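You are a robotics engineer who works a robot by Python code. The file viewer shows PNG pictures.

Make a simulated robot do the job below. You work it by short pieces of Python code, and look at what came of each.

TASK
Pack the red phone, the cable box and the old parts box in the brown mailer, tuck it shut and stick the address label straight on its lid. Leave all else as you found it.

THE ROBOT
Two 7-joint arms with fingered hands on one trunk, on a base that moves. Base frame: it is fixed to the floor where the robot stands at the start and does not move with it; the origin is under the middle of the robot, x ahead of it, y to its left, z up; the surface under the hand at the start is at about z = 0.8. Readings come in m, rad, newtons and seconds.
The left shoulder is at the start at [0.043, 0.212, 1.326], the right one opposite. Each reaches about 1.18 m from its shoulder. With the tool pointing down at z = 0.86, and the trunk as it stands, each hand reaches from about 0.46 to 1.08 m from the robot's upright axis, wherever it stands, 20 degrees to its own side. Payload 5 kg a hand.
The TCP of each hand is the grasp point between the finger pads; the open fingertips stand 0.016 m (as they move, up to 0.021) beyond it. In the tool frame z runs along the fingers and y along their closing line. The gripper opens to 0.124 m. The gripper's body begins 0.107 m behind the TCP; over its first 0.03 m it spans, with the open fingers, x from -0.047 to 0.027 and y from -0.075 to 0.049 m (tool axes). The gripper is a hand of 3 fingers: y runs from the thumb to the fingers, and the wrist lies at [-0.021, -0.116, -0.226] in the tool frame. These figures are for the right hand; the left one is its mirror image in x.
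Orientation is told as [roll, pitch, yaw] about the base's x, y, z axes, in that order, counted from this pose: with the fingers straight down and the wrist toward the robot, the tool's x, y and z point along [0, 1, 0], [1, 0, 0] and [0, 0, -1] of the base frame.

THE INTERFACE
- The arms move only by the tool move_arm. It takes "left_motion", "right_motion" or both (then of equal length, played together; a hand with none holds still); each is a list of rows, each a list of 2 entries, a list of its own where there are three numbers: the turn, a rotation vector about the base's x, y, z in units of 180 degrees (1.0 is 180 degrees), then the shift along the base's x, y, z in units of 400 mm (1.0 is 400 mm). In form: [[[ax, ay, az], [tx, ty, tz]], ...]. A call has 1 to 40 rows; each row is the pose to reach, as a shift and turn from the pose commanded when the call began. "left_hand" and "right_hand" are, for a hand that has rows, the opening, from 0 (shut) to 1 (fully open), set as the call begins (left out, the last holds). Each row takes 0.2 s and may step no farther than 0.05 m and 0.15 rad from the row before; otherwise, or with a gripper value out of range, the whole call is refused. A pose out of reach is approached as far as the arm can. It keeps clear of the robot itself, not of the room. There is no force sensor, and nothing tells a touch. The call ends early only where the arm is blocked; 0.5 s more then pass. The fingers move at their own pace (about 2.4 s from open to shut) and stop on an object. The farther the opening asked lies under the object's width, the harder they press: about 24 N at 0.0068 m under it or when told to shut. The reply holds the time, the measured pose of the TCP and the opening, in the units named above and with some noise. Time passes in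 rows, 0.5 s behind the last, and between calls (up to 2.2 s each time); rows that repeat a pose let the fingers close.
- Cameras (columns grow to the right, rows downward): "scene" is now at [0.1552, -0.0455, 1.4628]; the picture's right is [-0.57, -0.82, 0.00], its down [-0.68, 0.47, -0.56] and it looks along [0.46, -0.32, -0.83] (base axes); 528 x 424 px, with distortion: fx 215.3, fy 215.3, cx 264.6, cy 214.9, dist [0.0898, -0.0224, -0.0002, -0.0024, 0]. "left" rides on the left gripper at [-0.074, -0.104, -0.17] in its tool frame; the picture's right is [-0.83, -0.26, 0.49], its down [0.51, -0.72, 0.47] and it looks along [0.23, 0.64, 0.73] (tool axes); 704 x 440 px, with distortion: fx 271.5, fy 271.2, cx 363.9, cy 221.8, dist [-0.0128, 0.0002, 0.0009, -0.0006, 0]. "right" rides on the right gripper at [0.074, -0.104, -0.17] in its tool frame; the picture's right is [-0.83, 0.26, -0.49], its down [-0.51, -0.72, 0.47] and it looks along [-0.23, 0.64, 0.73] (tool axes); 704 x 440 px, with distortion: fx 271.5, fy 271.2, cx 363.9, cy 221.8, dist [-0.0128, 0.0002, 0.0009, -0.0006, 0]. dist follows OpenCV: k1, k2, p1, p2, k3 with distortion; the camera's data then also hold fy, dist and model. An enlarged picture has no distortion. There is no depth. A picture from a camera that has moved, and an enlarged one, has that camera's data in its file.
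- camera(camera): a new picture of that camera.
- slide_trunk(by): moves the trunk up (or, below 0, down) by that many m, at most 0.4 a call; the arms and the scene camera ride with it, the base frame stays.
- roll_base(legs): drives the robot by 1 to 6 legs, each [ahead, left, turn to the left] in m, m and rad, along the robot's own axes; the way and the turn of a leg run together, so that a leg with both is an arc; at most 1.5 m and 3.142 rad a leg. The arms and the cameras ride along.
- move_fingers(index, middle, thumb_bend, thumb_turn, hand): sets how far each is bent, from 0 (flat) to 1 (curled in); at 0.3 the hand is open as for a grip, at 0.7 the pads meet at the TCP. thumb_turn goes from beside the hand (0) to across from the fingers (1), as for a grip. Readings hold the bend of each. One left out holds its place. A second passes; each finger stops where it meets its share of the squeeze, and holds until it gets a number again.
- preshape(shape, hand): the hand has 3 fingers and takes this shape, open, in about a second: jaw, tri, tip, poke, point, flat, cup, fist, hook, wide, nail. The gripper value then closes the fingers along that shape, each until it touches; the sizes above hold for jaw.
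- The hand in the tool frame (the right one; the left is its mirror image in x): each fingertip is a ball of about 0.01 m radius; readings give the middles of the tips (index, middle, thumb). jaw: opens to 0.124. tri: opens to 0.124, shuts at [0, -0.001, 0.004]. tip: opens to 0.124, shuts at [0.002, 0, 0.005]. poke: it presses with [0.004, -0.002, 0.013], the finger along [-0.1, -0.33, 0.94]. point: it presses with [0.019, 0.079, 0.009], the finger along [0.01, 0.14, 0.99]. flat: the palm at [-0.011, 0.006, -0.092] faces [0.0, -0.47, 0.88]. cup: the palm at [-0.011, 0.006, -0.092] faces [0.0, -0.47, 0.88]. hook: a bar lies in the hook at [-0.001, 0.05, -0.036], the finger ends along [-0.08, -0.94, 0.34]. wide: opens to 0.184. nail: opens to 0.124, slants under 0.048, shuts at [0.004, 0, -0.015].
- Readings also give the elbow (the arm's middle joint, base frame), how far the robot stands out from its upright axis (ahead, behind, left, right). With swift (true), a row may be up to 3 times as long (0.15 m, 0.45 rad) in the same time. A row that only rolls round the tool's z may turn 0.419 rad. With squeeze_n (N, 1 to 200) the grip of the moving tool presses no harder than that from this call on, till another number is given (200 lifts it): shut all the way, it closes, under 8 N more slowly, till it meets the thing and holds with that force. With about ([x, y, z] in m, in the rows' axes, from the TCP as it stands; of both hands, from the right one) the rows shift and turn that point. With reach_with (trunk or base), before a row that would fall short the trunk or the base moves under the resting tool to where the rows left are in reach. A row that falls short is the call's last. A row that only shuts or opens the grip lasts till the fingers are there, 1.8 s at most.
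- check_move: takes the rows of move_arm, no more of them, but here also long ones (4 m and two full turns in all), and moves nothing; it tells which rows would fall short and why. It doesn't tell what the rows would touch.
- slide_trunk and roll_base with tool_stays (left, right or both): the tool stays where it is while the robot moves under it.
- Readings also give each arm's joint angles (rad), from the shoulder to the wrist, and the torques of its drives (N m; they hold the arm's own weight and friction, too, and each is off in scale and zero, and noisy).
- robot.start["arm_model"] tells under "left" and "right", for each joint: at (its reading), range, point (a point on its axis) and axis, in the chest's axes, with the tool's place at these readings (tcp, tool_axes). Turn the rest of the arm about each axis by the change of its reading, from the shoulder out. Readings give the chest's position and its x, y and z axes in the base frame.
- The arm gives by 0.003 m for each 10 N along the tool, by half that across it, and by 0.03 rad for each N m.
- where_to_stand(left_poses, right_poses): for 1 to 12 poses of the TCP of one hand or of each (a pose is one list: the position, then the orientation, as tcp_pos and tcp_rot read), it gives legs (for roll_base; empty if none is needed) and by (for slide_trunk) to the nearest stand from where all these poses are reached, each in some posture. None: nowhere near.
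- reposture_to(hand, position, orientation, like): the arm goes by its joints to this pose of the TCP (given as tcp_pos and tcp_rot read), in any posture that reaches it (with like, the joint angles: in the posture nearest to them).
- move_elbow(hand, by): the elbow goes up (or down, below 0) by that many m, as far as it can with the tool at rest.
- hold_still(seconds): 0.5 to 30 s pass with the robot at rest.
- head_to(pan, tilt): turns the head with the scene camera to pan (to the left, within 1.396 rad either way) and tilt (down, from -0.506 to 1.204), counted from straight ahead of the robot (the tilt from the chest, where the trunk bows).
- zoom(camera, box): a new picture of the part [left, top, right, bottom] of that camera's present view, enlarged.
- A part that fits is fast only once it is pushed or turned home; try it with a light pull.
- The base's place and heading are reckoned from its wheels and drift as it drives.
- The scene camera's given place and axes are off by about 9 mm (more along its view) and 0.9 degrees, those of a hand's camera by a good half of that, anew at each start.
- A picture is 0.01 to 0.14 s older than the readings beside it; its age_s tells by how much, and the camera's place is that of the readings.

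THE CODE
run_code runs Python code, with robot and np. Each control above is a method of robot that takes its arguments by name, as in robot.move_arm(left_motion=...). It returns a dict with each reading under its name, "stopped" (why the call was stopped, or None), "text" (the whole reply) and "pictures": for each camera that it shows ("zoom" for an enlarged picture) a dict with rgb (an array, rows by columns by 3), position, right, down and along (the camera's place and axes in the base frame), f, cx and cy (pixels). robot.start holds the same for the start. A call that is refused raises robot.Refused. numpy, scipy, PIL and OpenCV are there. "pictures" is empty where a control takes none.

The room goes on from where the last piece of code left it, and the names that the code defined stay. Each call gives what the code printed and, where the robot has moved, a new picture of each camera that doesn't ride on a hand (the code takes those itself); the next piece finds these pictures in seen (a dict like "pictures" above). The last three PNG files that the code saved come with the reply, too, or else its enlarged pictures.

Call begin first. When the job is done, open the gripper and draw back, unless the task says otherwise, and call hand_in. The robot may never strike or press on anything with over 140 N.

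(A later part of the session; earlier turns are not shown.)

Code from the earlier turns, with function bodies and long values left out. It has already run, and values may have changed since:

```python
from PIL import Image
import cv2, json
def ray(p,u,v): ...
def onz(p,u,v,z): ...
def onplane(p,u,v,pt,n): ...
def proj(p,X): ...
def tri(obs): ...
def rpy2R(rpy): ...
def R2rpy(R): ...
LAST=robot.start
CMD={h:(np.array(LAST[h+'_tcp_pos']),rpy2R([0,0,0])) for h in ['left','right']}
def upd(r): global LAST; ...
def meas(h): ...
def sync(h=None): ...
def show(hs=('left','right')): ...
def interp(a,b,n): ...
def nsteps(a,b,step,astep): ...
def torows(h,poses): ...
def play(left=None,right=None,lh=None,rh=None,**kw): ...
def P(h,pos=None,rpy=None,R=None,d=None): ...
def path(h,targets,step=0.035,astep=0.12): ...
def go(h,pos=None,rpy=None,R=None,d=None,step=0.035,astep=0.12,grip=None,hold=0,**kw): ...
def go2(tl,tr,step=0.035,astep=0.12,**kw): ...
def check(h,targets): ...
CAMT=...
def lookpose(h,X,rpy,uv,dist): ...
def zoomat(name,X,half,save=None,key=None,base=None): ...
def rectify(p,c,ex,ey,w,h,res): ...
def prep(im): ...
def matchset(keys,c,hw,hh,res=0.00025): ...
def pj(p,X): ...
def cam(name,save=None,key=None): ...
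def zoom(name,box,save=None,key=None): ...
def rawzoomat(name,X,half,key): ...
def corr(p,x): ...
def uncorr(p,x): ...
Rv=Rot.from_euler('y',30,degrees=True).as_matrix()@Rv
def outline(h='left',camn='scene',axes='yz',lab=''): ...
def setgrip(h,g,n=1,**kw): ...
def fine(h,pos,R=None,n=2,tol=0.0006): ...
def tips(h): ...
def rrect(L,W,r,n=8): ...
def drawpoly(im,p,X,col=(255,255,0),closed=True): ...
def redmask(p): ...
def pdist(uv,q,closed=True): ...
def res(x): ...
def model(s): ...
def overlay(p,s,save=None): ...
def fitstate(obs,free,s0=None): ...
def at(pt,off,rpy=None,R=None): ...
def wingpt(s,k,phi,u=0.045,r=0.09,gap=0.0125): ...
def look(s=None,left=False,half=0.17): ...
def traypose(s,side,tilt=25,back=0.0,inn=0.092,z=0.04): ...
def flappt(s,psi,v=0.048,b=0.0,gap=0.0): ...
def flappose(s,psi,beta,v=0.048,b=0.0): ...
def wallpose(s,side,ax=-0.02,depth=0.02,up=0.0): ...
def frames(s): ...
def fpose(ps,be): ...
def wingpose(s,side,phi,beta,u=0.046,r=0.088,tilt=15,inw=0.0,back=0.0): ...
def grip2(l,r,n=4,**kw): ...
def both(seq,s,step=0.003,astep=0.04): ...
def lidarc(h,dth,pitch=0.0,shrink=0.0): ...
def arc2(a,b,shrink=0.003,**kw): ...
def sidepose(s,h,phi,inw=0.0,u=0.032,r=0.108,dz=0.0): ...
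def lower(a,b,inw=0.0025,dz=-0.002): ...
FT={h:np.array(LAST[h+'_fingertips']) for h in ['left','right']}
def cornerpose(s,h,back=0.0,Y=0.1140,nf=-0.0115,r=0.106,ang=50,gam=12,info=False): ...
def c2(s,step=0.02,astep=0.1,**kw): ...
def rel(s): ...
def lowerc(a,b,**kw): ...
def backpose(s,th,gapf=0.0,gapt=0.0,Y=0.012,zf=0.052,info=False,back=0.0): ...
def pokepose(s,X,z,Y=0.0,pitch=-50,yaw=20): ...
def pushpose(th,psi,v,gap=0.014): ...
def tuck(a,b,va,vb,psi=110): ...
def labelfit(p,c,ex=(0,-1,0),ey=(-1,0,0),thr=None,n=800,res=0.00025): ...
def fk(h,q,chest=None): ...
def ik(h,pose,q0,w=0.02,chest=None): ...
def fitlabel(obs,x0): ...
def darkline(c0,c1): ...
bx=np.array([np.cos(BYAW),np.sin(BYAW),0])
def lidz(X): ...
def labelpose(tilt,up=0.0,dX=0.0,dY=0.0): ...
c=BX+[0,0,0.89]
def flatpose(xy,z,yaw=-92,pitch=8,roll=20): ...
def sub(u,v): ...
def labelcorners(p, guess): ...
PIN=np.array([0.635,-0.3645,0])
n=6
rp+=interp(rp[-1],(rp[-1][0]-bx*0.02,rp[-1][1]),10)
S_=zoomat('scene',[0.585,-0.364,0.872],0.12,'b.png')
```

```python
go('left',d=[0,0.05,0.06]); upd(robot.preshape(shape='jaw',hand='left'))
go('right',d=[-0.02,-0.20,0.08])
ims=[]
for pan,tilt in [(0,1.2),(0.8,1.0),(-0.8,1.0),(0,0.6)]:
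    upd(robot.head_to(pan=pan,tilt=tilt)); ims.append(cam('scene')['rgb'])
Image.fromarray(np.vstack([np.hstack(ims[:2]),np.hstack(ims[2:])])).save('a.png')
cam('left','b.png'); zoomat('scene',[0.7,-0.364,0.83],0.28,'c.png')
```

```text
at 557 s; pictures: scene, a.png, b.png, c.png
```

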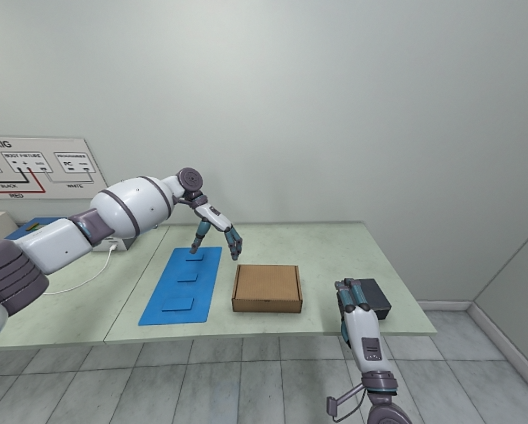

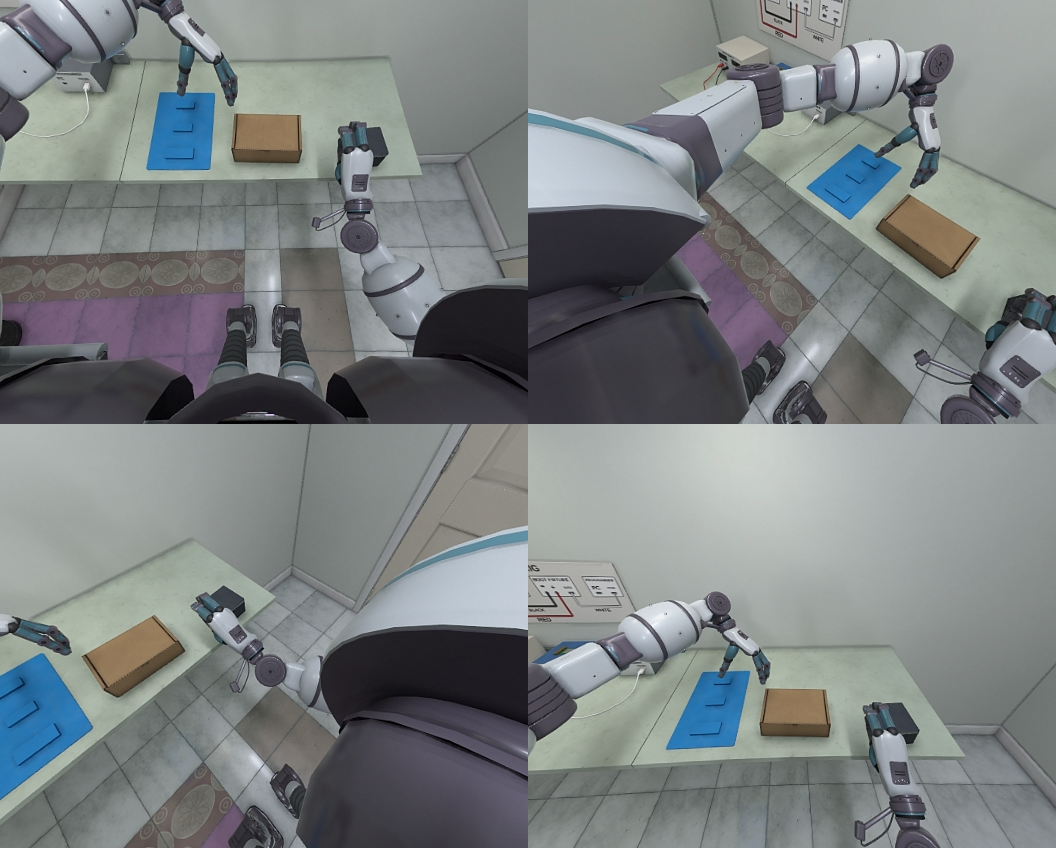

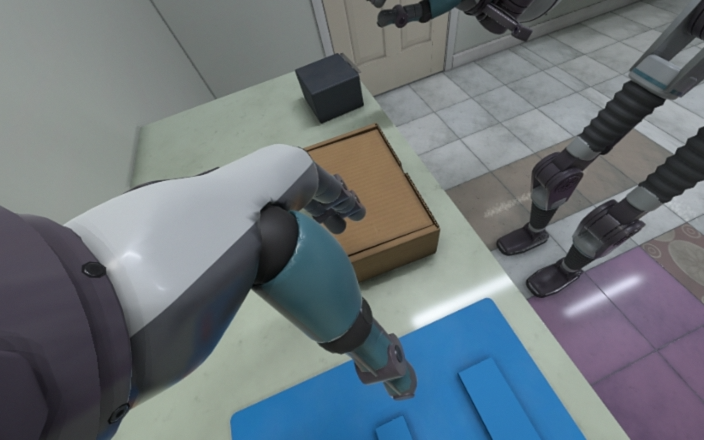

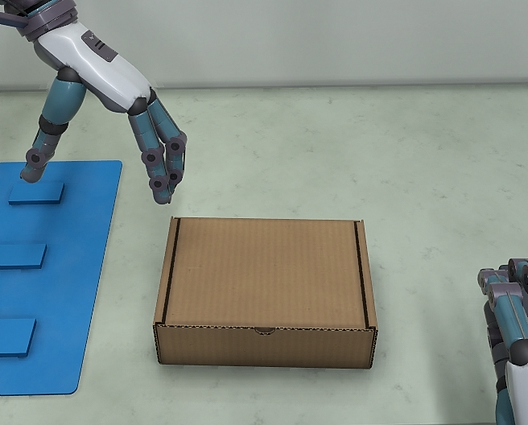

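```python
zoom('scene',[130,330,400,424],'c.png')
pl,Rl_=lookpose('left',[0.60,-0.363,0.86],[0,35,-95],(520,280),0.33); print(pl,pl+Rl_@CAMT['left'][0])
for rpy,uv in [([0,0,-140],(520,240)),([0,-20,-150],(520,240)),([-20,-10,-130],(560,240))]:
    p,R=lookpose('left',[0.62,-0.363,0.86],rpy,uv,0.42); print(rpy,p,p+R@CAMT['left'][0],p+R@[0.021,-0.116,-0.226]); check('left',[(p,R)])
```

```text
[ 0.7046 -0.4625  0.9724] [ 0.6298 -0.4683  1.1713]
[0, 0, -140] [ 0.7612 -0.4424  1.07  ] [ 0.7933 -0.3189  1.24  ] [ 0.8636 -0.384   1.296 ]
left hand would fall short: row 1 (row 1: the arm is stretched; short by 0.043 m and 0.122 rad; the last pose is in reach with the trunk moved by -0.1 m; with reach_with the robot looks for a place from which the rows are in reach)
left fingertips at the last pose, as now bent (base frame): [[0.701, -0.481, 1.069], [0.717, -0.5, 1.066], [0.817, -0.395, 1.07]]
[0, -20, -150] [ 0.8045 -0.4315  1.0378] [ 0.9025 -0.2895  1.162 ] [ 0.9763 -0.3566  1.2105]
left hand would fall short: row 1 (row 1: the arm is stretched; short by 0.152 m and 0.524 rad; no clear posture reaches the last pose from here; it does with the base 0.2 m ahead and 0.0 to the left and the trunk moved by -0.15; with reach_with the robot looks for a place from which the rows are in reach)
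left fingertips at the last pose, as now bent (base frame): [[0.741, -0.457, 1.061], [0.753, -0.479, 1.059], [0.864, -0.397, 1.013]]
[-20, -10, -130] [ 0.8466 -0.4798  0.9851] [ 0.9244 -0.3694  1.1493] [ 1.0173 -0.4274  1.167 ]
left hand would fall short: row 1 (row 1: the arm is stretched; short by 0.217 m and 0.401 rad; no clear posture reaches the last pose from here; it does with the base 0.3 m ahead and 0.0 to the left; with reach_with the robot looks for a place from which the rows are in reach)
left fingertips at the last pose, as now bent (base frame): [[0.794, -0.527, 0.999], [0.811, -0.543, 0.989], [0.892, -0.424, 0.972]]
at 557 s; pictures: scene, c.png
```

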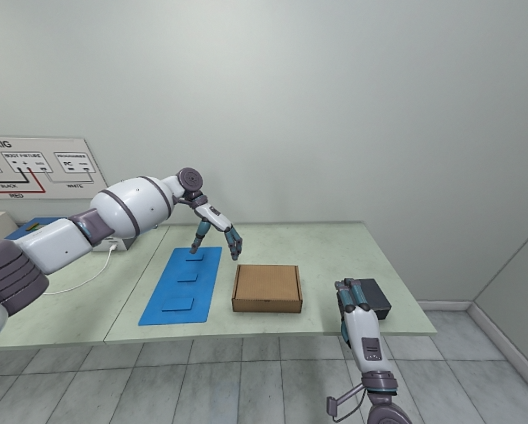

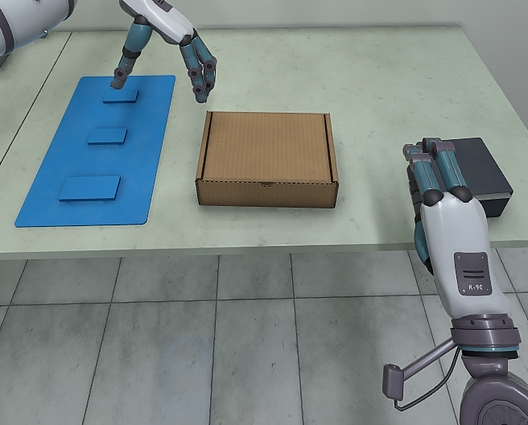

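```python
tgt=P('left',[0.75,-0.27,0.95],rpy=[-40,-10,-80]); print(tgt[0]+tgt[1]@CAMT['left'][0],tgt[0]+tgt[1]@[0.021,-0.116,-0.226])
r=check('left',[tgt])
if 'every row' in r['text']:
    play(left=path('left',[tgt])); upd(robot.hold_still(seconds=0.5))
    cam('left','a.png'); zoomat('left',[0.62,-0.363,0.86],0.10,'b.png'); zoomat('left',[0.655,-0.3,0.87],0.04,'c.png')
```

```text
[ 0.7786 -0.1296  1.107 ] [ 0.8843 -0.1022  1.0871]
left hand would fall short: row 1 (row 1: the arm is stretched; short by 0.045 m and 0.14 rad; the last pose is in reach with the trunk moved by -0.1 m; with reach_with the robot looks for a place from which the rows are in reach)
left fingertips at the last pose, as now bent (base frame): [[0.754, -0.34, 0.967], [0.772, -0.34, 0.95], [0.737, -0.199, 0.937]]
at 557 s; pictures: scene
```

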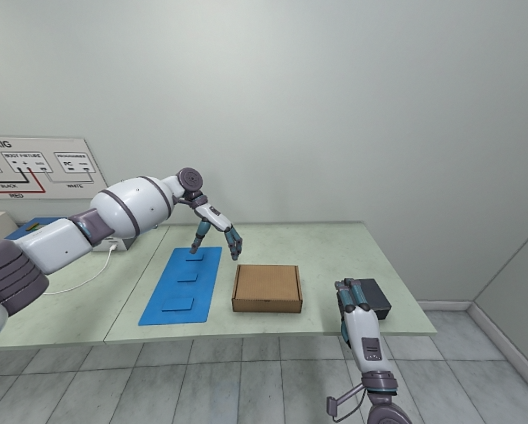

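```python
tgt=P('left',[0.69,-0.22,0.90],rpy=[0,60,-10]); print(tgt[0]+tgt[1]@CAMT['left'][0],tgt[0]+tgt[1]@[0.021,-0.116,-0.226], tgt[0]+np.array(LAST['left_fingertips'])@tgt[1].T)
r=check('left',[P('left',[0.69,-0.2,0.98],rpy=[0,50,-20]),tgt])
if 'every row' in r['text']:
    play(left=path('left',[P('left',[0.69,-0.2,0.98],rpy=[0,50,-20]),tgt],step=0.025)); upd(robot.hold_still(seconds=0.5))
    cam('left','a.png'); zoomat('left',[0.62,-0.363,0.86],0.10,'b.png'); zoomat('left',[0.655,-0.44,0.87],0.035,'c.png')
```

```text
[ 0.7709 -0.3094  1.0751] [ 0.8293 -0.2232  1.1135] [[ 0.7211 -0.2343  0.8357]
 [ 0.7246 -0.2102  0.8354]
 [ 0.6525 -0.2138  0.9619]]
every row is in reach
left fingertips at the last pose, as now bent (base frame): [[0.722, -0.234, 0.838], [0.724, -0.209, 0.837], [0.653, -0.213, 0.964]]
at 562 s; pictures: scene, a.png, b.png, c.png
```

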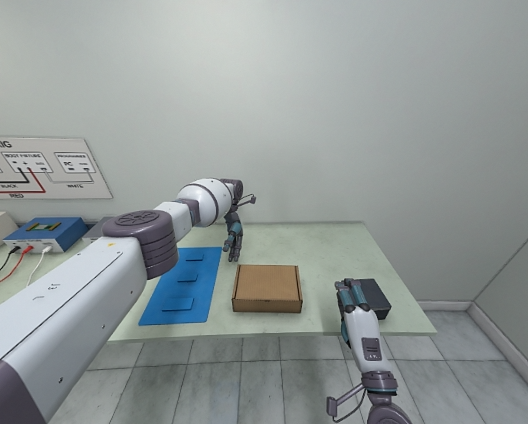

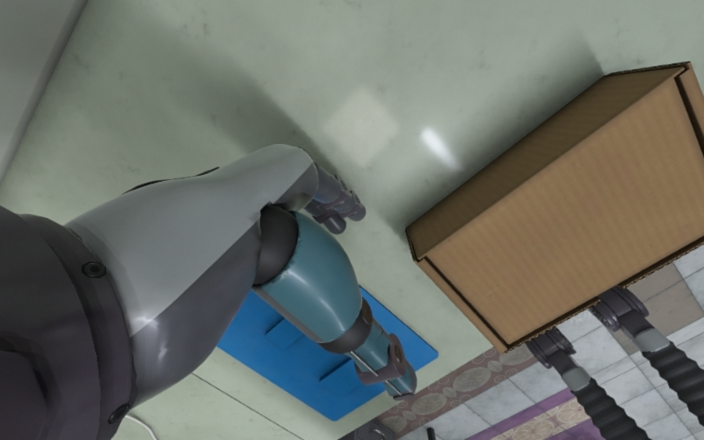

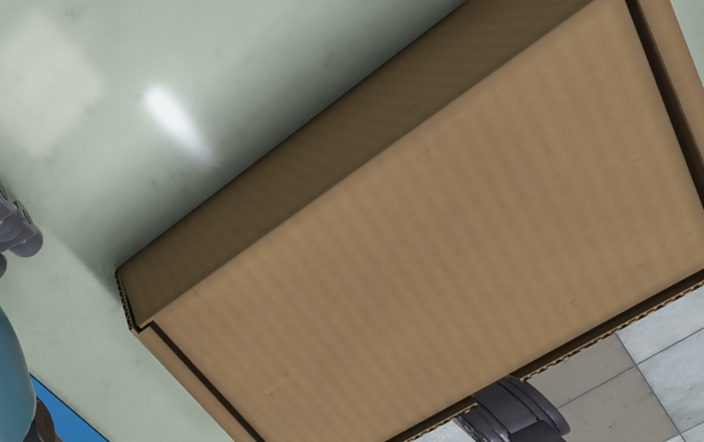

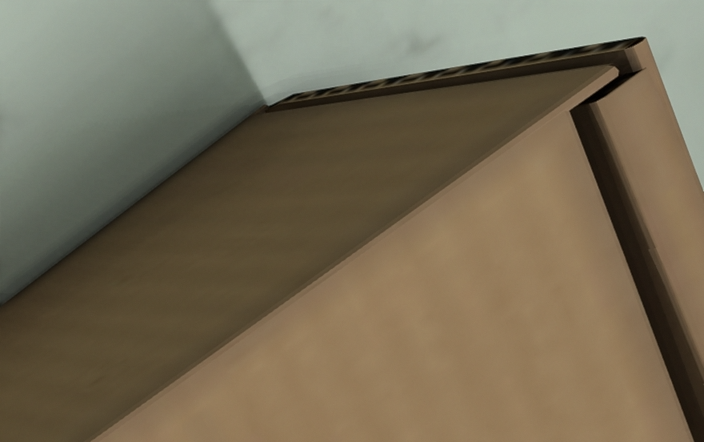

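```python
go('left',[0.66,-0.2,1.0],rpy=[0,30,-10]); go('left',[0.56,-0.17,0.98],rpy=[-50,0,0])
setgrip('right',0.3,n=2)
play(right=path('right',[P('right',[0.42,-0.43,0.93],rpy=[0,-62,0])])); upd(robot.hold_still(seconds=0.6))
NOT=np.array([0.5075,-0.361,0.868])
R_=zoomat('right',NOT,0.025,'a.png'); S_=zoomat('scene',NOT,0.03,'b.png'); L_=zoomat('left',NOT,0.035,'c.png'); print(R_['position'],L_['position'])
```

```text
[ 0.225  -0.3612  0.9203] [ 0.453  -0.0799  1.1507]
at 570 s; pictures: scene, a.png, b.png, c.png
```

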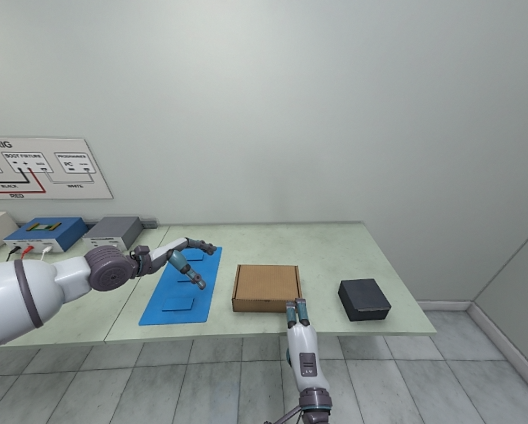

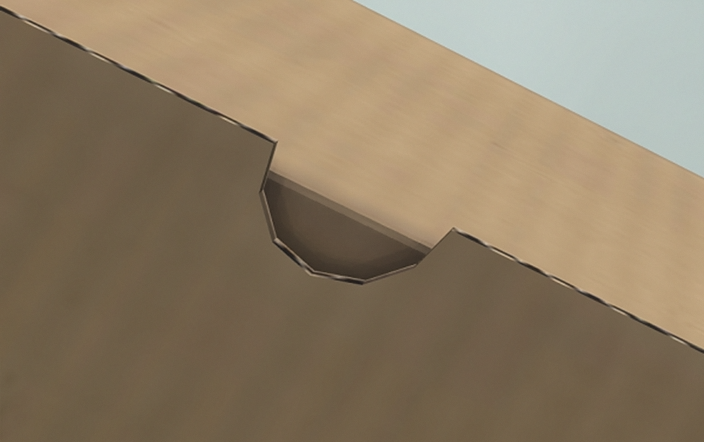

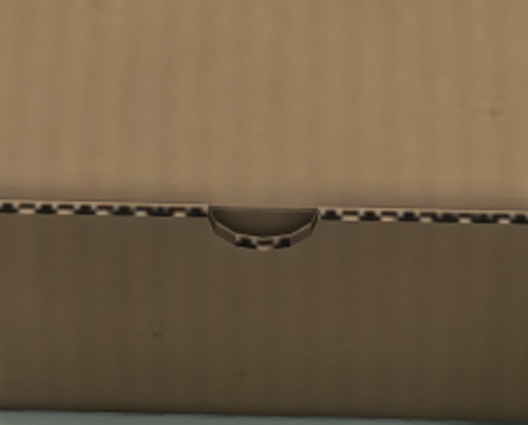

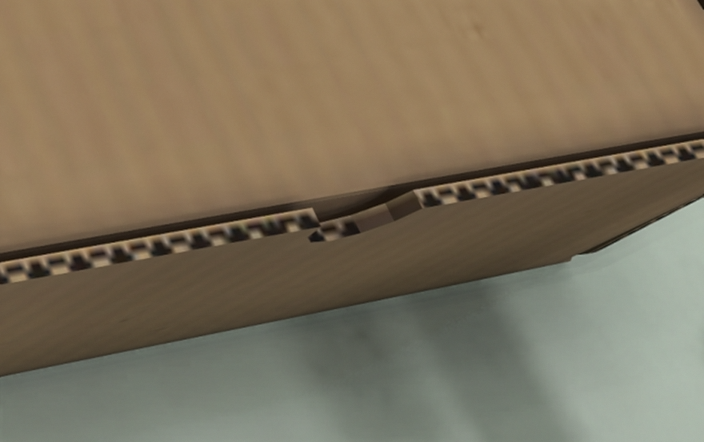

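```python
for n,a,b in [('notch L',(276,141),(208,215)),('notch R',(455,229),(318,219)),('notch bottom',(336,279),(264,250))]: print(n,*tri([(R_,*a),(S_,*b)]))
def linepair(p1,a1,b1,p2,q):
    o,r1=ray(p1,*a1); _,r2=ray(p1,*b1); return onplane(p2,*q,o,np.cross(r1,r2))
print('lid edge',linepair(R_,(269,170),(433,250),S_,(264,207)),'by L',linepair(R_,(269,170),(433,250),L_,(350,193)))
print('rim outer',linepair(R_,(0,12),(704,352),S_,(264,218)),'by L',linepair(R_,(0,12),(704,352),L_,(250,238)),'rim inner L',onz(L_,250,218,0.874),onz(L_,250,238,0.874))
def nailview(h,camn,i):
    p,R=meas(h); t=tips(h)[i]; z=zoomat(camn,t,0.03)
    im,_=rectify(z,t,R[:,1],R[:,2],500,500,0.0001); im=im.copy()
    for a in range(0,501,50): cv2.line(im,(a,0),(a,500),(90,90,90),1); cv2.line(im,(0,a),(500,a),(90,90,90),1)
    cv2.circle(im,(250,250),100,(255,255,0),1); print('view dir in tool',R.T@(t-z['position'])/np.linalg.norm(t-z['position']))
    return im
go('right',[0.42,-0.60,0.98],rpy=[0,-60,0])
go('left',[0.48,-0.15,1.15],rpy=[-20,0,-60]); go('left',[0.45,-0.35,1.235],R=Rv,grip=0.25,hold=4); upd(robot.hold_still(seconds=0.8)); print(LAST['left_fingertips'])
Image.fromarray(np.hstack([nailview('left','scene',2),nailview('left','scene',0)])).save('a.png')
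```

```text
notch L [ 0.5067 -0.349   0.8723] [0.0004 0.0004]
notch R [ 0.5055 -0.3709  0.8726] [0.0003 0.0003]
notch bottom [ 0.5057 -0.3614  0.8621] [0.0008 0.0008]
lid edge [ 0.5111 -0.3606  0.8685] by L [ 0.5116 -0.3631  0.8684]
rim outer [ 0.5062 -0.3605  0.8721] by L [ 0.5079 -0.3361  0.8716] rim inner L [ 0.5101 -0.3358  0.874 ] [ 0.5074 -0.3339  0.874 ]
[[-0.0074, 0.0235, 0.0054], [0.0163, 0.0248, 0.0048], [-0.0004, -0.0259, 0.0031]]
view dir in tool [ 0.9914 -0.0514  0.12  ]
view dir in tool [0.9904 0.0555 0.1267]
at 578 s; pictures: scene, a.png
```

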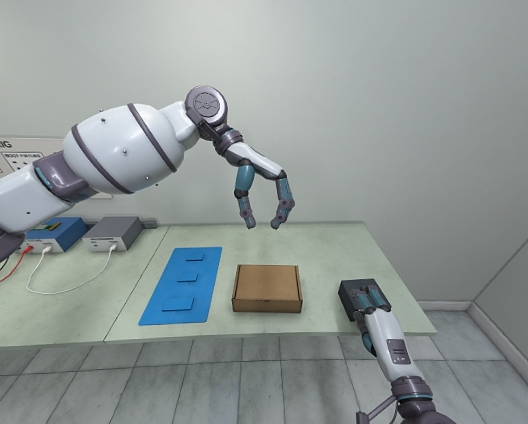

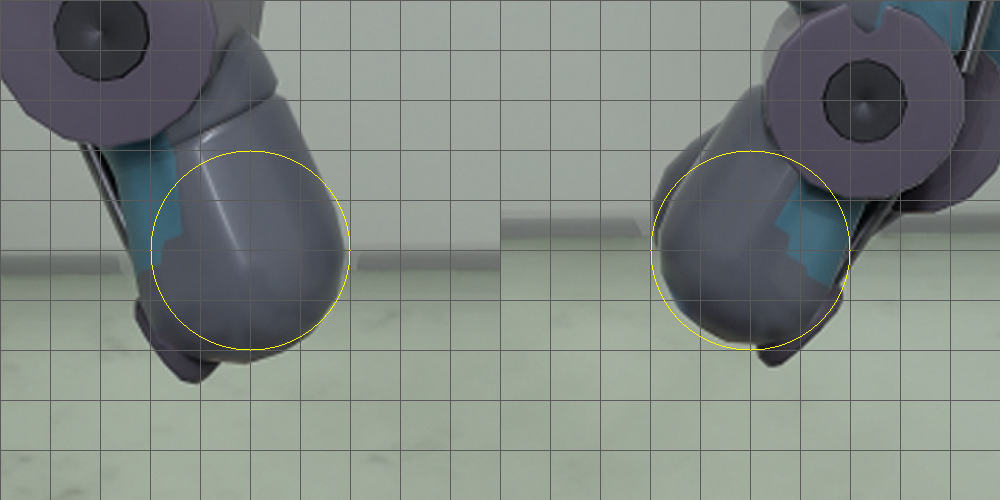

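```python
SB=dict(x=0.5812,y=-0.3630,yaw=-1.8,th=-1.6,wl=89,wr=89,fl=88,z=0.0)
o,ex,ey,ez,Hh,er,en=frames(SB)
go('left',[0.55,-0.25,1.12],rpy=[-10,10,-45],grip=0.81); go('left',[0.66,-0.33,1.02],rpy=[0,45,-2])
upd(robot.preshape(shape='flat',hand='right')); upd(robot.hold_still(seconds=1.0)); FR=np.array(LAST['right_fingertips']); FT['left']=np.array(LAST['left_fingertips']); print(FR,FT['left'])
def stoppose(gap,z=0.860,pitch=50,Y=0.0):
    Ft=FT['left'][:2].mean(0); return at(o+ex*(0.075+0.0115+gap)+ey*Y+ez*(z-0.8),Ft,[0,pitch,SB['yaw']])
def notchpose(X,z,Y=0.0,pitch=-42,yaw=22): return at(o+ex*X+ey*Y+ez*(z-0.8),FR[1],[0,pitch,yaw])
p,R=notchpose(-0.079,0.872); print(p+FR@R.T,p+R@[-0.021,-0.116,-0.226],p+R@CAMT['right'][0])
check('right',[notchpose(-0.12,0.93,Y=-0.1),notchpose(-0.11,0.873),notchpose(-0.079,0.872),notchpose(-0.079,0.90)])
p,R=stoppose(0); print(p+FT['left']@R.T); check('left',[stoppose(0.01,0.90),stoppose(0)])
```

```text
[[ 0.0155  0.1188 -0.0301]
 [-0.015   0.1314 -0.0239]
 [ 0.0523  0.0699 -0.0579]] [[-0.0086  0.0598  0.0049]
 [ 0.0166  0.06    0.0054]
 [-0.0001 -0.0607  0.0029]]
[[ 0.4783 -0.3373  0.8682]
 [ 0.5022 -0.3605  0.872 ]
 [ 0.4136 -0.3238  0.8561]] [ 0.2086 -0.4856  0.8566] [ 0.2161 -0.3802  0.8231]
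every row is in reach
right fingertips at the last pose, as now bent (base frame): [[0.477, -0.337, 0.896], [0.501, -0.361, 0.9], [0.412, -0.325, 0.883]]
[[ 0.6674 -0.3783  0.8602]
 [ 0.6679 -0.3531  0.8598]
 [ 0.5918 -0.3674  0.9538]]
every row is in reach
left fingertips at the last pose, as now bent (base frame): [[0.667, -0.377, 0.862], [0.668, -0.353, 0.862], [0.592, -0.366, 0.956]]
at 584 s; pictures: scene
```

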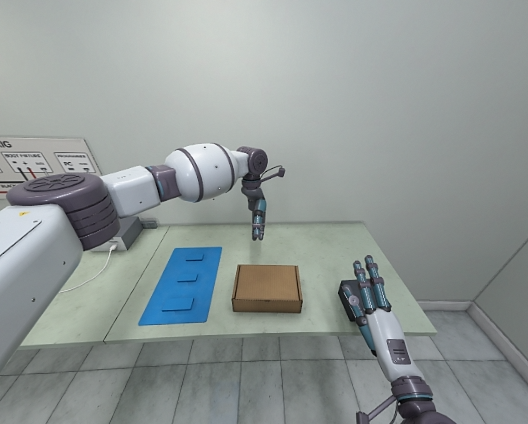

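```python
play(left=path('left',[stoppose(0.012,0.90)],step=0.025)); play(left=path('left',[stoppose(0.008)],step=0.01)); play(left=path('left',[stoppose(0.001)],step=0.003))
play(right=path('right',[notchpose(-0.13,0.95,Y=-0.12),notchpose(-0.115,0.874)],step=0.025)); play(right=path('right',[notchpose(-0.092,0.872)],step=0.006)); upd(robot.hold_still(seconds=0.6)); show(); print(tips('right'),tips('left'))
def nview():
    a=zoomat('scene',NOT,0.035); b=zoomat('left',NOT,0.035); c_=zoomat('right',NOT,0.04)
    Image.fromarray(a['rgb']).save('a.png');Image.fromarray(b['rgb']).save('b.png');Image.fromarray(c_['rgb']).save('c.png'); return a,b,c_
_=nview()
```

```text
left pos [ 0.6337 -0.3677  0.912 ] rpy [-0.1 49.9 -1.9] err mm [-0.3  1.   2.8] deg [-0.1 -0.1 -0.1] w 0.0992 bend [0.38, 0.38, 0.38, 0.99]
right pos [ 0.4076 -0.3785  0.7656] rpy [ -0.1 -42.3  22.2] err mm [-0.3 -1.7 -0.7] deg [ 0.  -0.3  0.1] w 0.0 bend [0.0, 0.0, 0.7, 0.0]
[[ 0.4643 -0.3386  0.8678]
 [ 0.4883 -0.3618  0.8718]
 [ 0.3993 -0.3268  0.8551]] [[ 0.6682 -0.3775  0.8631]
 [ 0.6687 -0.3523  0.8626]
 [ 0.5924 -0.3664  0.9566]]
at 593 s; pictures: scene, a.png, b.png, c.png
```

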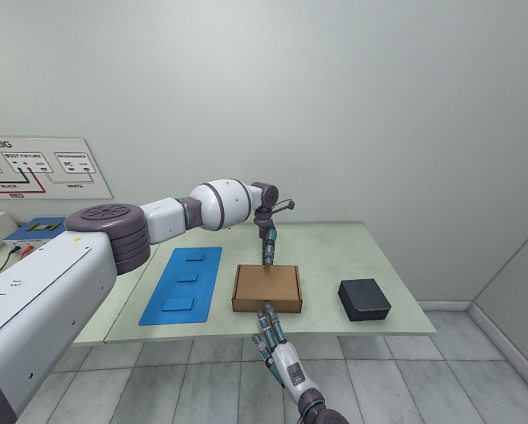

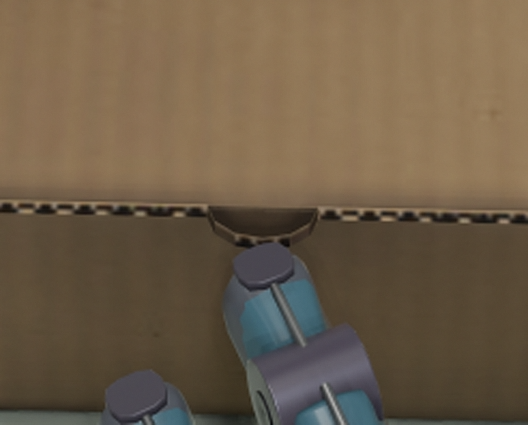

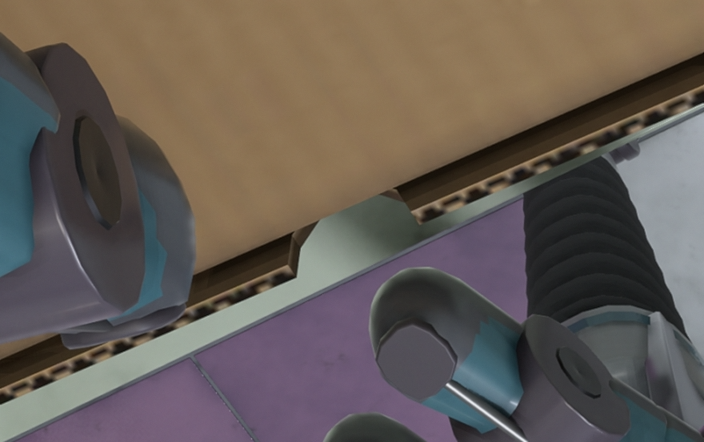

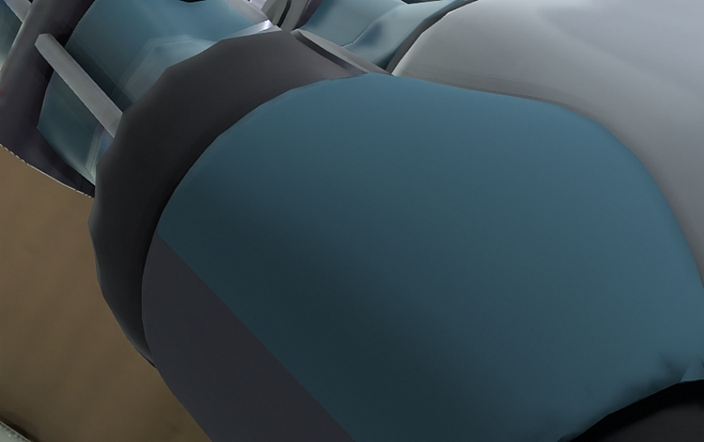

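```python
for X in [-0.087,-0.084,-0.082,-0.080,-0.078,-0.076]:
    play(right=[notchpose(X,0.872,Y=0.0015)]*2); print(X,tips('right')[1],'err',np.round((meas('right')[0]-CMD['right'][0])*1000,1),'left',tips('left')[:2,0])
_=nview()
```

```text
-0.087 [ 0.4928 -0.3602  0.8719] err [-0.9 -1.5 -0.6] left [0.6683 0.6688]
-0.084 [ 0.4966 -0.3599  0.871 ] err [-0.1 -1.1 -1.5] left [0.6682 0.6687]
-0.082 [ 0.4988 -0.3607  0.871 ] err [ 0.1 -1.8 -1.5] left [0.6683 0.6688]
-0.08 [ 0.4997 -0.3596  0.8711] err [-1.  -0.6 -1.4] left [0.6683 0.6688]
-0.078 [ 0.5009 -0.3604  0.8715] err [-1.8 -1.4 -1. ] left [0.6683 0.6688]
-0.076 [ 0.5038 -0.3596  0.8725] err [-0.9 -0.5 -0. ] left [0.6683 0.6688]
at 596 s; pictures: scene, a.png, b.png, c.png
```

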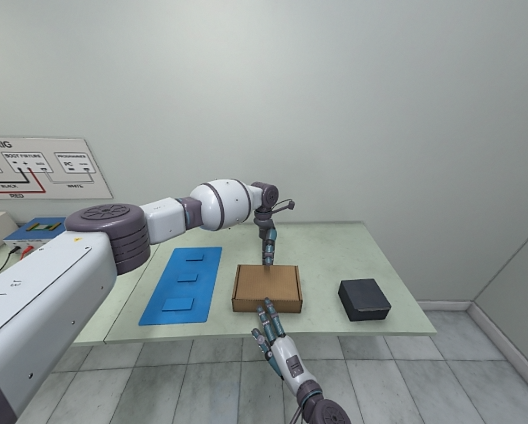

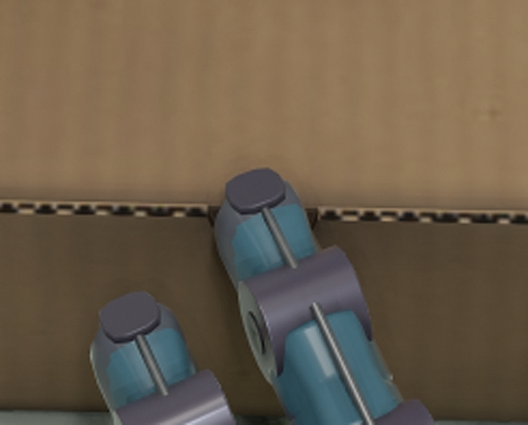

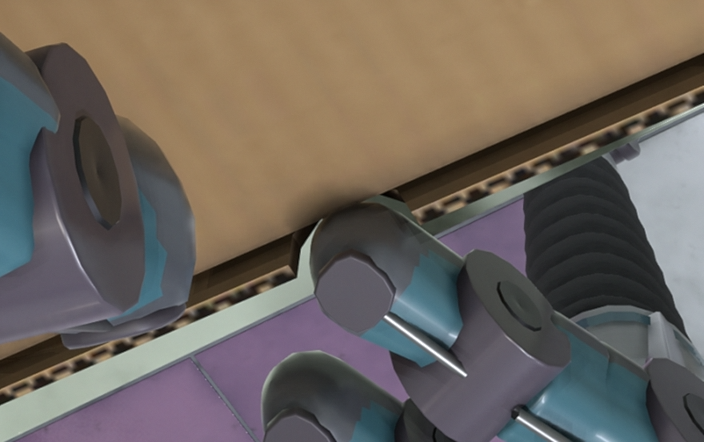

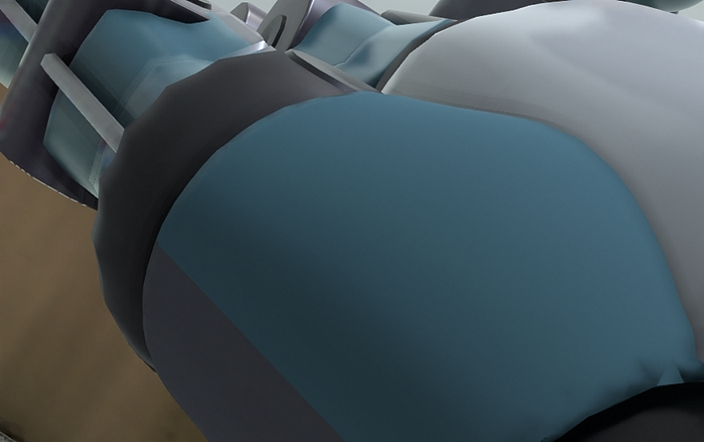

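```python
for X,z in [(-0.0775,0.870),(-0.0755,0.8695),(-0.074,0.8695),(-0.0725,0.8695),(-0.071,0.8695),(-0.0695,0.8695)]:
    play(right=[notchpose(X,z,Y=0.0015)]*2); e=(meas('right')[0]-CMD['right'][0])*1000; print(X,tips('right')[1],LAST['right_fingertips'][1],'err',np.round(e,1),'left',tips('left')[:2,0],np.round((meas('left')[0]-CMD['left'][0])*1000,1))
    if e[0]<-3.5: break
_=nview()
```

```text
-0.0775 [ 0.5025 -0.3607  0.8708] [-0.015, 0.1314, -0.0239] err [-0.7 -1.7  0.3] left [0.6683 0.6688] [-0.2  1.1  2.8]
-0.0755 [ 0.5029 -0.3601  0.8702] [-0.015, 0.1314, -0.0239] err [-2.  -0.9 -0. ] left [0.6682 0.6687] [-0.3  1.1  2.8]
-0.074 [ 0.5049 -0.3605  0.8703] [-0.0139, 0.1308, -0.0239] err [-0.9 -2.2  0.7] left [0.6679 0.6686] [-0.4  1.2  3. ]
-0.0725 [ 0.5049 -0.3604  0.8695] [-0.0157, 0.1309, -0.0244] err [-2.8 -0.6 -0.5] left [0.6686 0.6697] [0.1 1.2 3. ]
-0.071 [ 0.5061 -0.3611  0.8719] [-0.0153, 0.1315, -0.0253] err [-2.7 -1.7  0.8] left [0.6686 0.6697] [0.1 1.  2.7]
-0.0695 [ 0.5088 -0.3596  0.8711] [-0.0146, 0.1314, -0.0239] err [-1.3 -1.   0.5] left [0.6694 0.6705] [0.8 1.4 1.3]
at 601 s; pictures: scene, a.png, b.png, c.png
```

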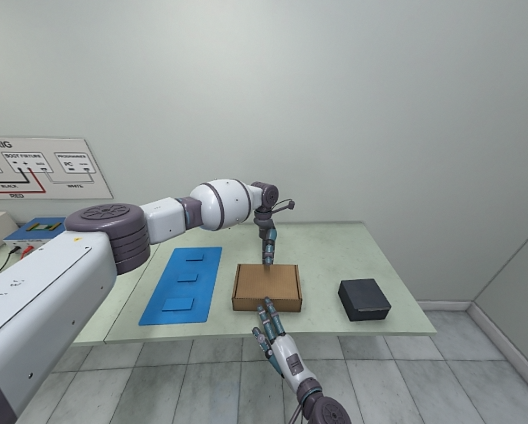

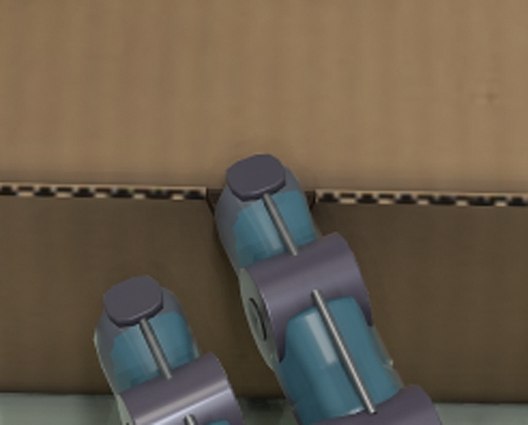

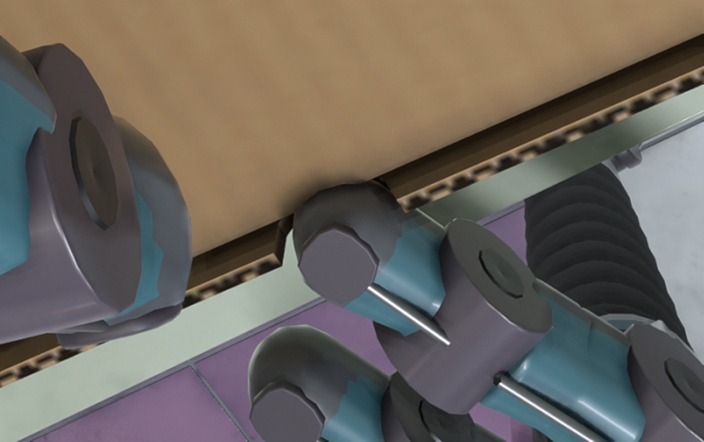

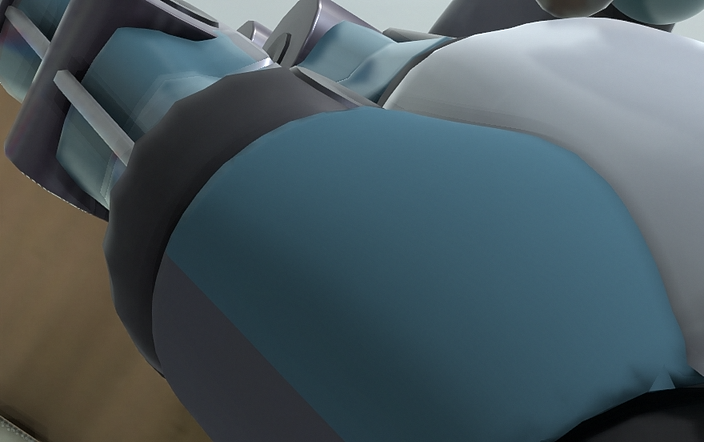

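```python
def stepn(X,z):
    play(right=[notchpose(X,z,Y=0.0015)]*2); e=(meas('right')[0]-CMD['right'][0])*1000; print(X,z,tips('right')[1],LAST['right_fingertips'][1],'err',np.round(e,1),'left',tips('left')[:2,0],np.round((meas('left')[0]-CMD['left'][0])*1000,1))
for X,z in [(-0.0675,0.8695),(-0.066,0.8695),(-0.066,0.872),(-0.066,0.8745),(-0.066,0.877)]: stepn(X,z)
a=zoomat('scene',NOT+[0,0,-0.02],0.07,'a.png'); b=zoomat('left',NOT,0.035,'b.png'); cam('right','c.png')
```

```text
-0.0675 0.8695 [ 0.5103 -0.3589  0.8706] [-0.0146, 0.1314, -0.0239] err [-1.7 -0.5 -0. ] left [0.6704 0.672 ] [1.6 0.4 3. ]
-0.066 0.8695 [ 0.5115 -0.3593  0.8712] [-0.0146, 0.1314, -0.0239] err [-1.8 -0.9  0.5] left [0.6716 0.6723] [2.  0.3 2.9]
-0.066 0.872 [ 0.5125 -0.3605  0.8711] [-0.0149, 0.1303, -0.0229] err [-0.8 -2.1 -0.6] left [0.6717 0.6724] [2.1 0.4 2.7]
-0.066 0.8745 [ 0.5121 -0.363   0.8756] [-0.017, 0.1309, -0.0254] err [-1.6 -1.4 -0.4] left [0.6698 0.6712] [1.9 0.6 2.9]
-0.066 0.877 [ 0.512  -0.3633  0.8768] [-0.0157, 0.1298, -0.0243] err [-1.3 -2.7 -0.1] left [0.6698 0.6704] [1.6 0.6 3. ]
at 605 s; pictures: scene, a.png, b.png, c.png
```

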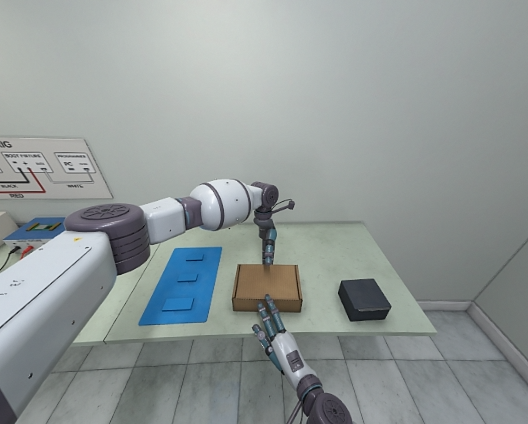

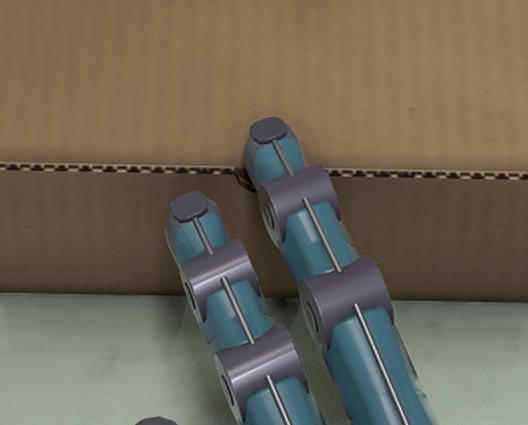

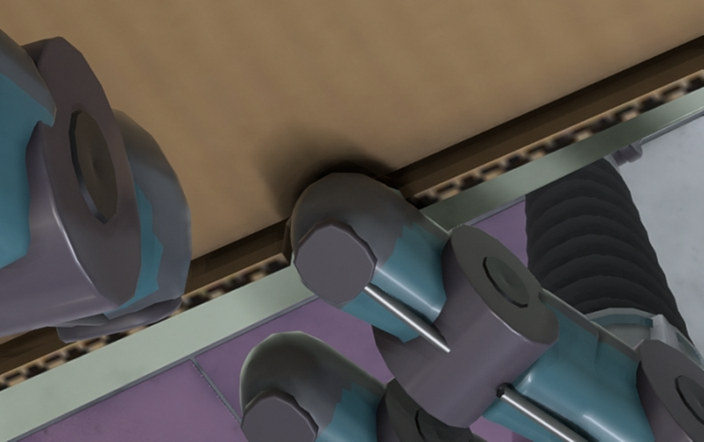

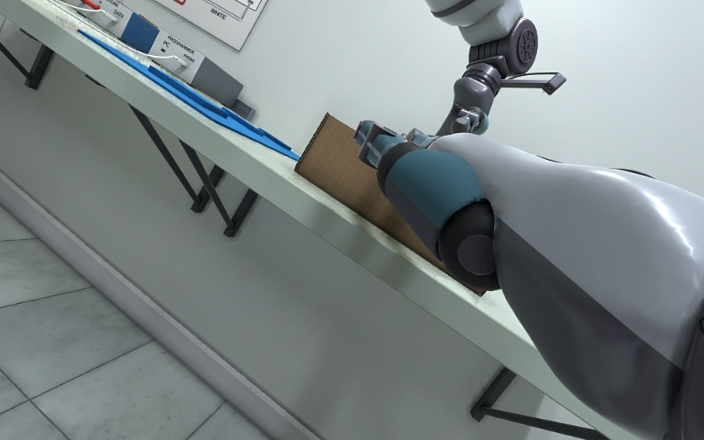

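```python
play(right=path('right',[notchpose(-0.085,0.878,Y=0.0015)],step=0.005))
play(right=path('right',[notchpose(-0.09,0.872,Y=0.001,pitch=-46,yaw=4)],step=0.006,astep=0.05)); upd(robot.hold_still(seconds=0.5)); show(); print(tips('right'),LAST['right_joint angles'])
def stepn(X,z,Y=0.001,pic=None,n=2):
    play(right=[notchpose(X,z,Y=Y,pitch=-46,yaw=4)]*n); e=(meas('right')[0]-CMD['right'][0])*1000; print(X,z,tips('right')[1],LAST['right_fingertips'][1],'err',np.round(e,1),'left',tips('left')[:2,0],np.round((meas('left')[0]-CMD['left'][0])*1000,1))
    if pic is not None: pic.append(np.hstack([cv2.resize(zoomat('left',NOT+[0.004,0,0.003],0.022)['rgb'],(478,300)),cv2.resize(zoomat('scene',NOT+[0.004,0,0.0],0.03)['rgb'],(373,300))]))
pic=[]
stepn(-0.080,0.8705); stepn(-0.076,0.8698); stepn(-0.073,0.8695,pic=pic); stepn(-0.070,0.8692,pic=pic); stepn(-0.067,0.869,pic=pic); stepn(-0.064,0.869,pic=pic)
Image.fromarray(np.vstack([np.hstack(pic[:2]),np.hstack(pic[2:])])).save('a.png')
```

```text
left pos [ 0.6349 -0.3678  0.9111] rpy [-0.3 50.  -2.1] err mm [0.9 0.9 1.9] deg [-0.2 -0.  -0. ] w 0.0991 bend [0.38, 0.37, 0.38, 0.98]
right pos [ 0.4156 -0.3512  0.7612] rpy [  0.2 -46.4   4. ] err mm [-0.7 -1.8  0.3] deg [ 0.1 -0.3  0.1] w 0.0 bend [0.0, 0.0, 0.7, 0.0]
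[[ 0.4746 -0.3317  0.868 ]
 [ 0.49   -0.3608  0.8729]
 [ 0.4174 -0.3002  0.8515]] [-0.024, 0.225, -0.583, 1.976, 1.784, 0.557, -1.756]
-0.08 0.8705 [ 0.5006 -0.3597  0.8702] [-0.0146, 0.1316, -0.0239] err [-0.1 -0.4 -0.9] left [0.6694 0.6708] [0.8 0.8 1.8]
-0.076 0.8698 [ 0.5066 -0.3596  0.8696] [-0.0146, 0.1316, -0.0239] err [ 1.9 -0.2 -0.8] left [0.6696 0.671 ] [1.  0.9 1.7]
-0.073 0.8695 [ 0.5061 -0.36    0.87  ] [-0.0144, 0.1304, -0.0228] err [-0.8 -0.8  1. ] left [0.6695 0.6719] [0.9 0.8 2. ]
-0.07 0.8692 [ 0.5073 -0.359   0.8701] [-0.0146, 0.1307, -0.0237] err [-2.2  0.4  0.6] left [0.6696 0.6707] [1.  0.8 2.8]
-0.067 0.869 [ 0.5101 -0.3594  0.8708] [-0.0146, 0.1307, -0.0237] err [-1.7  0.2  1. ] left [0.671  0.6718] [1.6 1.4 2.2]
-0.064 0.869 [ 0.5134 -0.3601  0.8719] [-0.0149, 0.1328, -0.0246] err [-1.8 -0.4 -0.3] left [0.6716 0.675 ] [2.6 1.1 1.6]
at 614 s; pictures: scene, a.png
```

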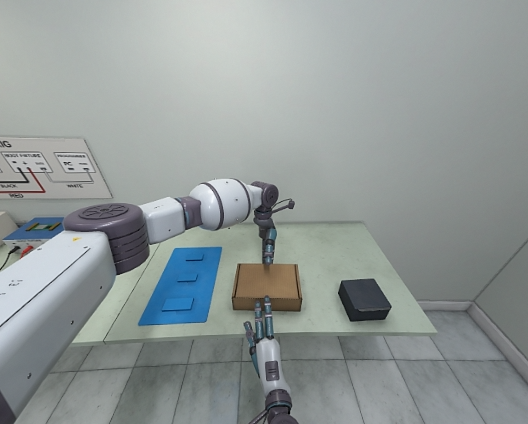

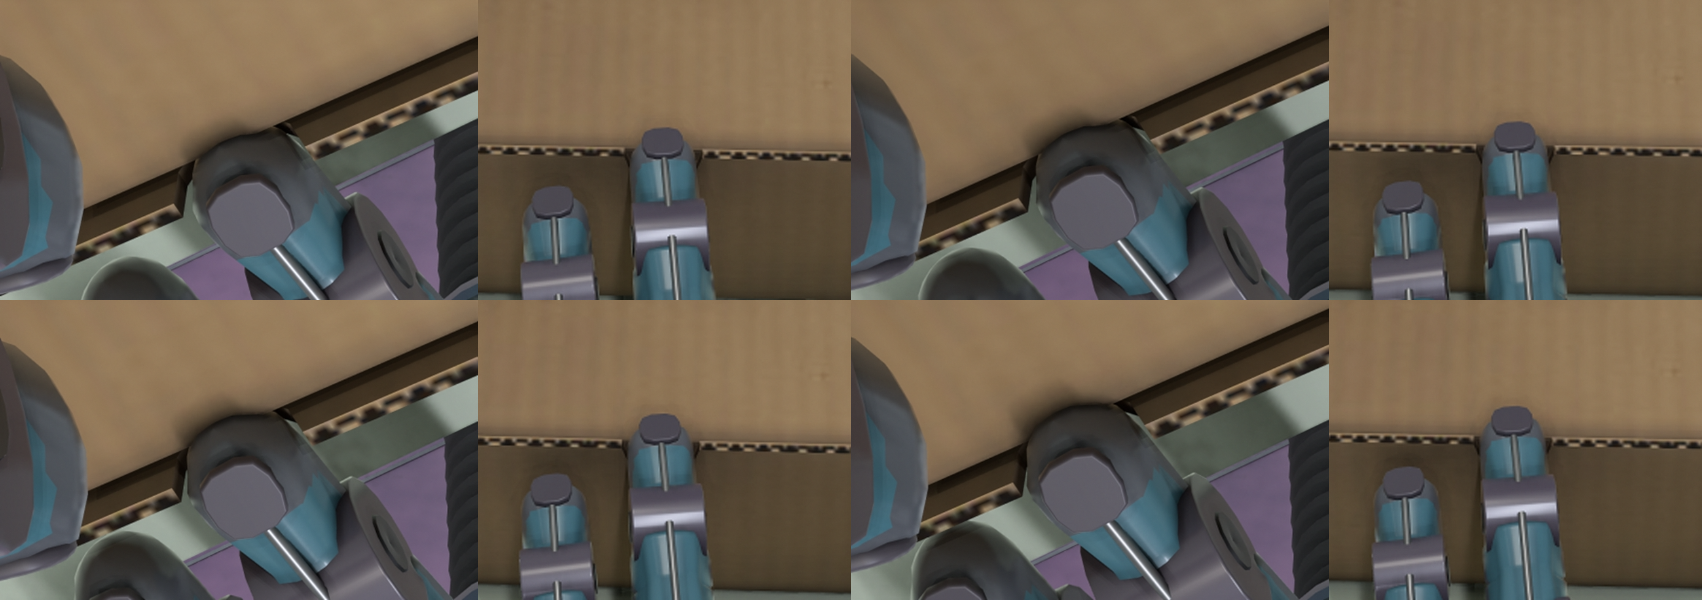

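```python
import inspect
print(SB, NOT)
print(o,ex,ey,ez)
show()
```

```text
{'x': 0.5812, 'y': -0.363, 'yaw': -1.8, 'th': -1.6, 'wl': 89, 'wr': 89, 'fl': 88, 'z': 0.0} [ 0.5075 -0.361   0.868 ]
[ 0.5812 -0.363   0.8   ] [ 0.9995 -0.0314 -0.    ] [0.0314 0.9995 0.    ] [ 0. -0.  1.]
left pos [ 0.6366 -0.3676  0.9108] rpy [-0.2 49.4 -1.9] err mm [2.6 1.1 1.6] deg [-0.1 -0.5 -0. ] w 0.0986 bend [0.38, 0.37, 0.38, 0.98]
right pos [ 0.4405 -0.3506  0.7576] rpy [ -0.2 -47.3   4.2] err mm [-1.8 -0.4 -0.3] deg [-0.  -1.3  0.1] w 0.0 bend [0.0, 0.0, 0.7, 0.0]
at 614 s; pictures: none, as the robot has not moved
```

```python
nview(); print(tips('right'), tips('left'))
```

```text
[[ 0.4977 -0.3307  0.8653]
 [ 0.5134 -0.3601  0.8719]
 [ 0.4408 -0.2994  0.8477]] [[ 0.6716 -0.3771  0.8632]
 [ 0.675  -0.3528  0.8625]
 [ 0.595  -0.3663  0.955 ]]
at 614 s; pictures: a.png, b.png, c.png
```

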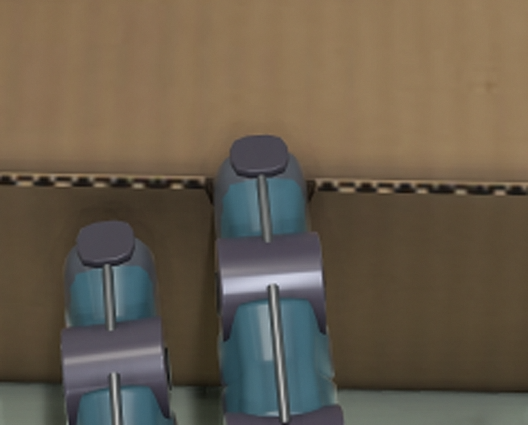

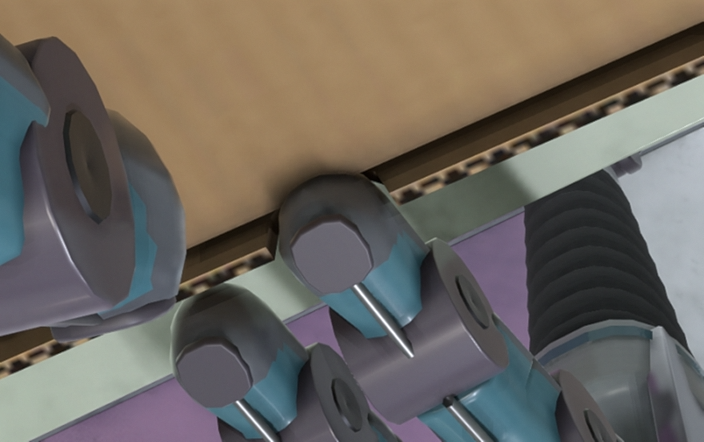

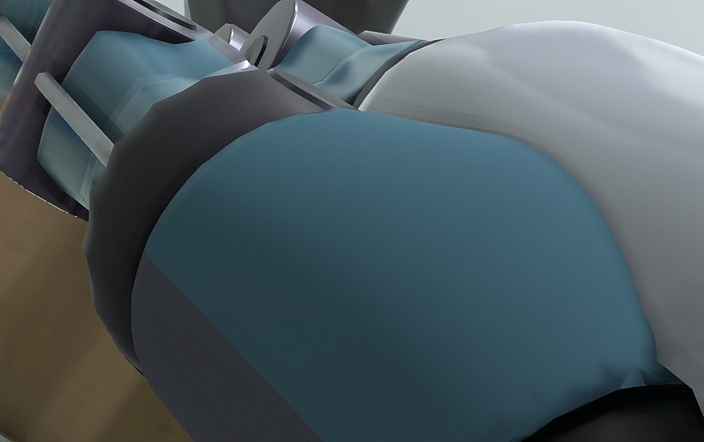

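```python
pic=[]
stepn(-0.064,0.8705,pic=pic)
stepn(-0.064,0.872,pic=pic)
stepn(-0.064,0.8735,pic=pic)
Image.fromarray(np.vstack(pic)).save('a.png')
```

```text
-0.064 0.8705 [ 0.5131 -0.36    0.8764] [-0.016, 0.1317, -0.0244] err [-1.6  0.9  3.7] left [0.6706 0.6716] [2.5 1.3 1.6]
-0.064 0.872 [ 0.5143 -0.3608  0.8762] [-0.0149, 0.1314, -0.0259] err [ 0.2 -0.8  1.7] left [0.6693 0.6695] [0.8 1.6 1.9]
-0.064 0.8735 [ 0.5144 -0.3599  0.8764] [-0.0143, 0.131, -0.0237] err [-0.6 -0.6  1.9] left [0.6689 0.6692] [0.4 1.7 2.1]
at 617 s; pictures: scene, a.png
```

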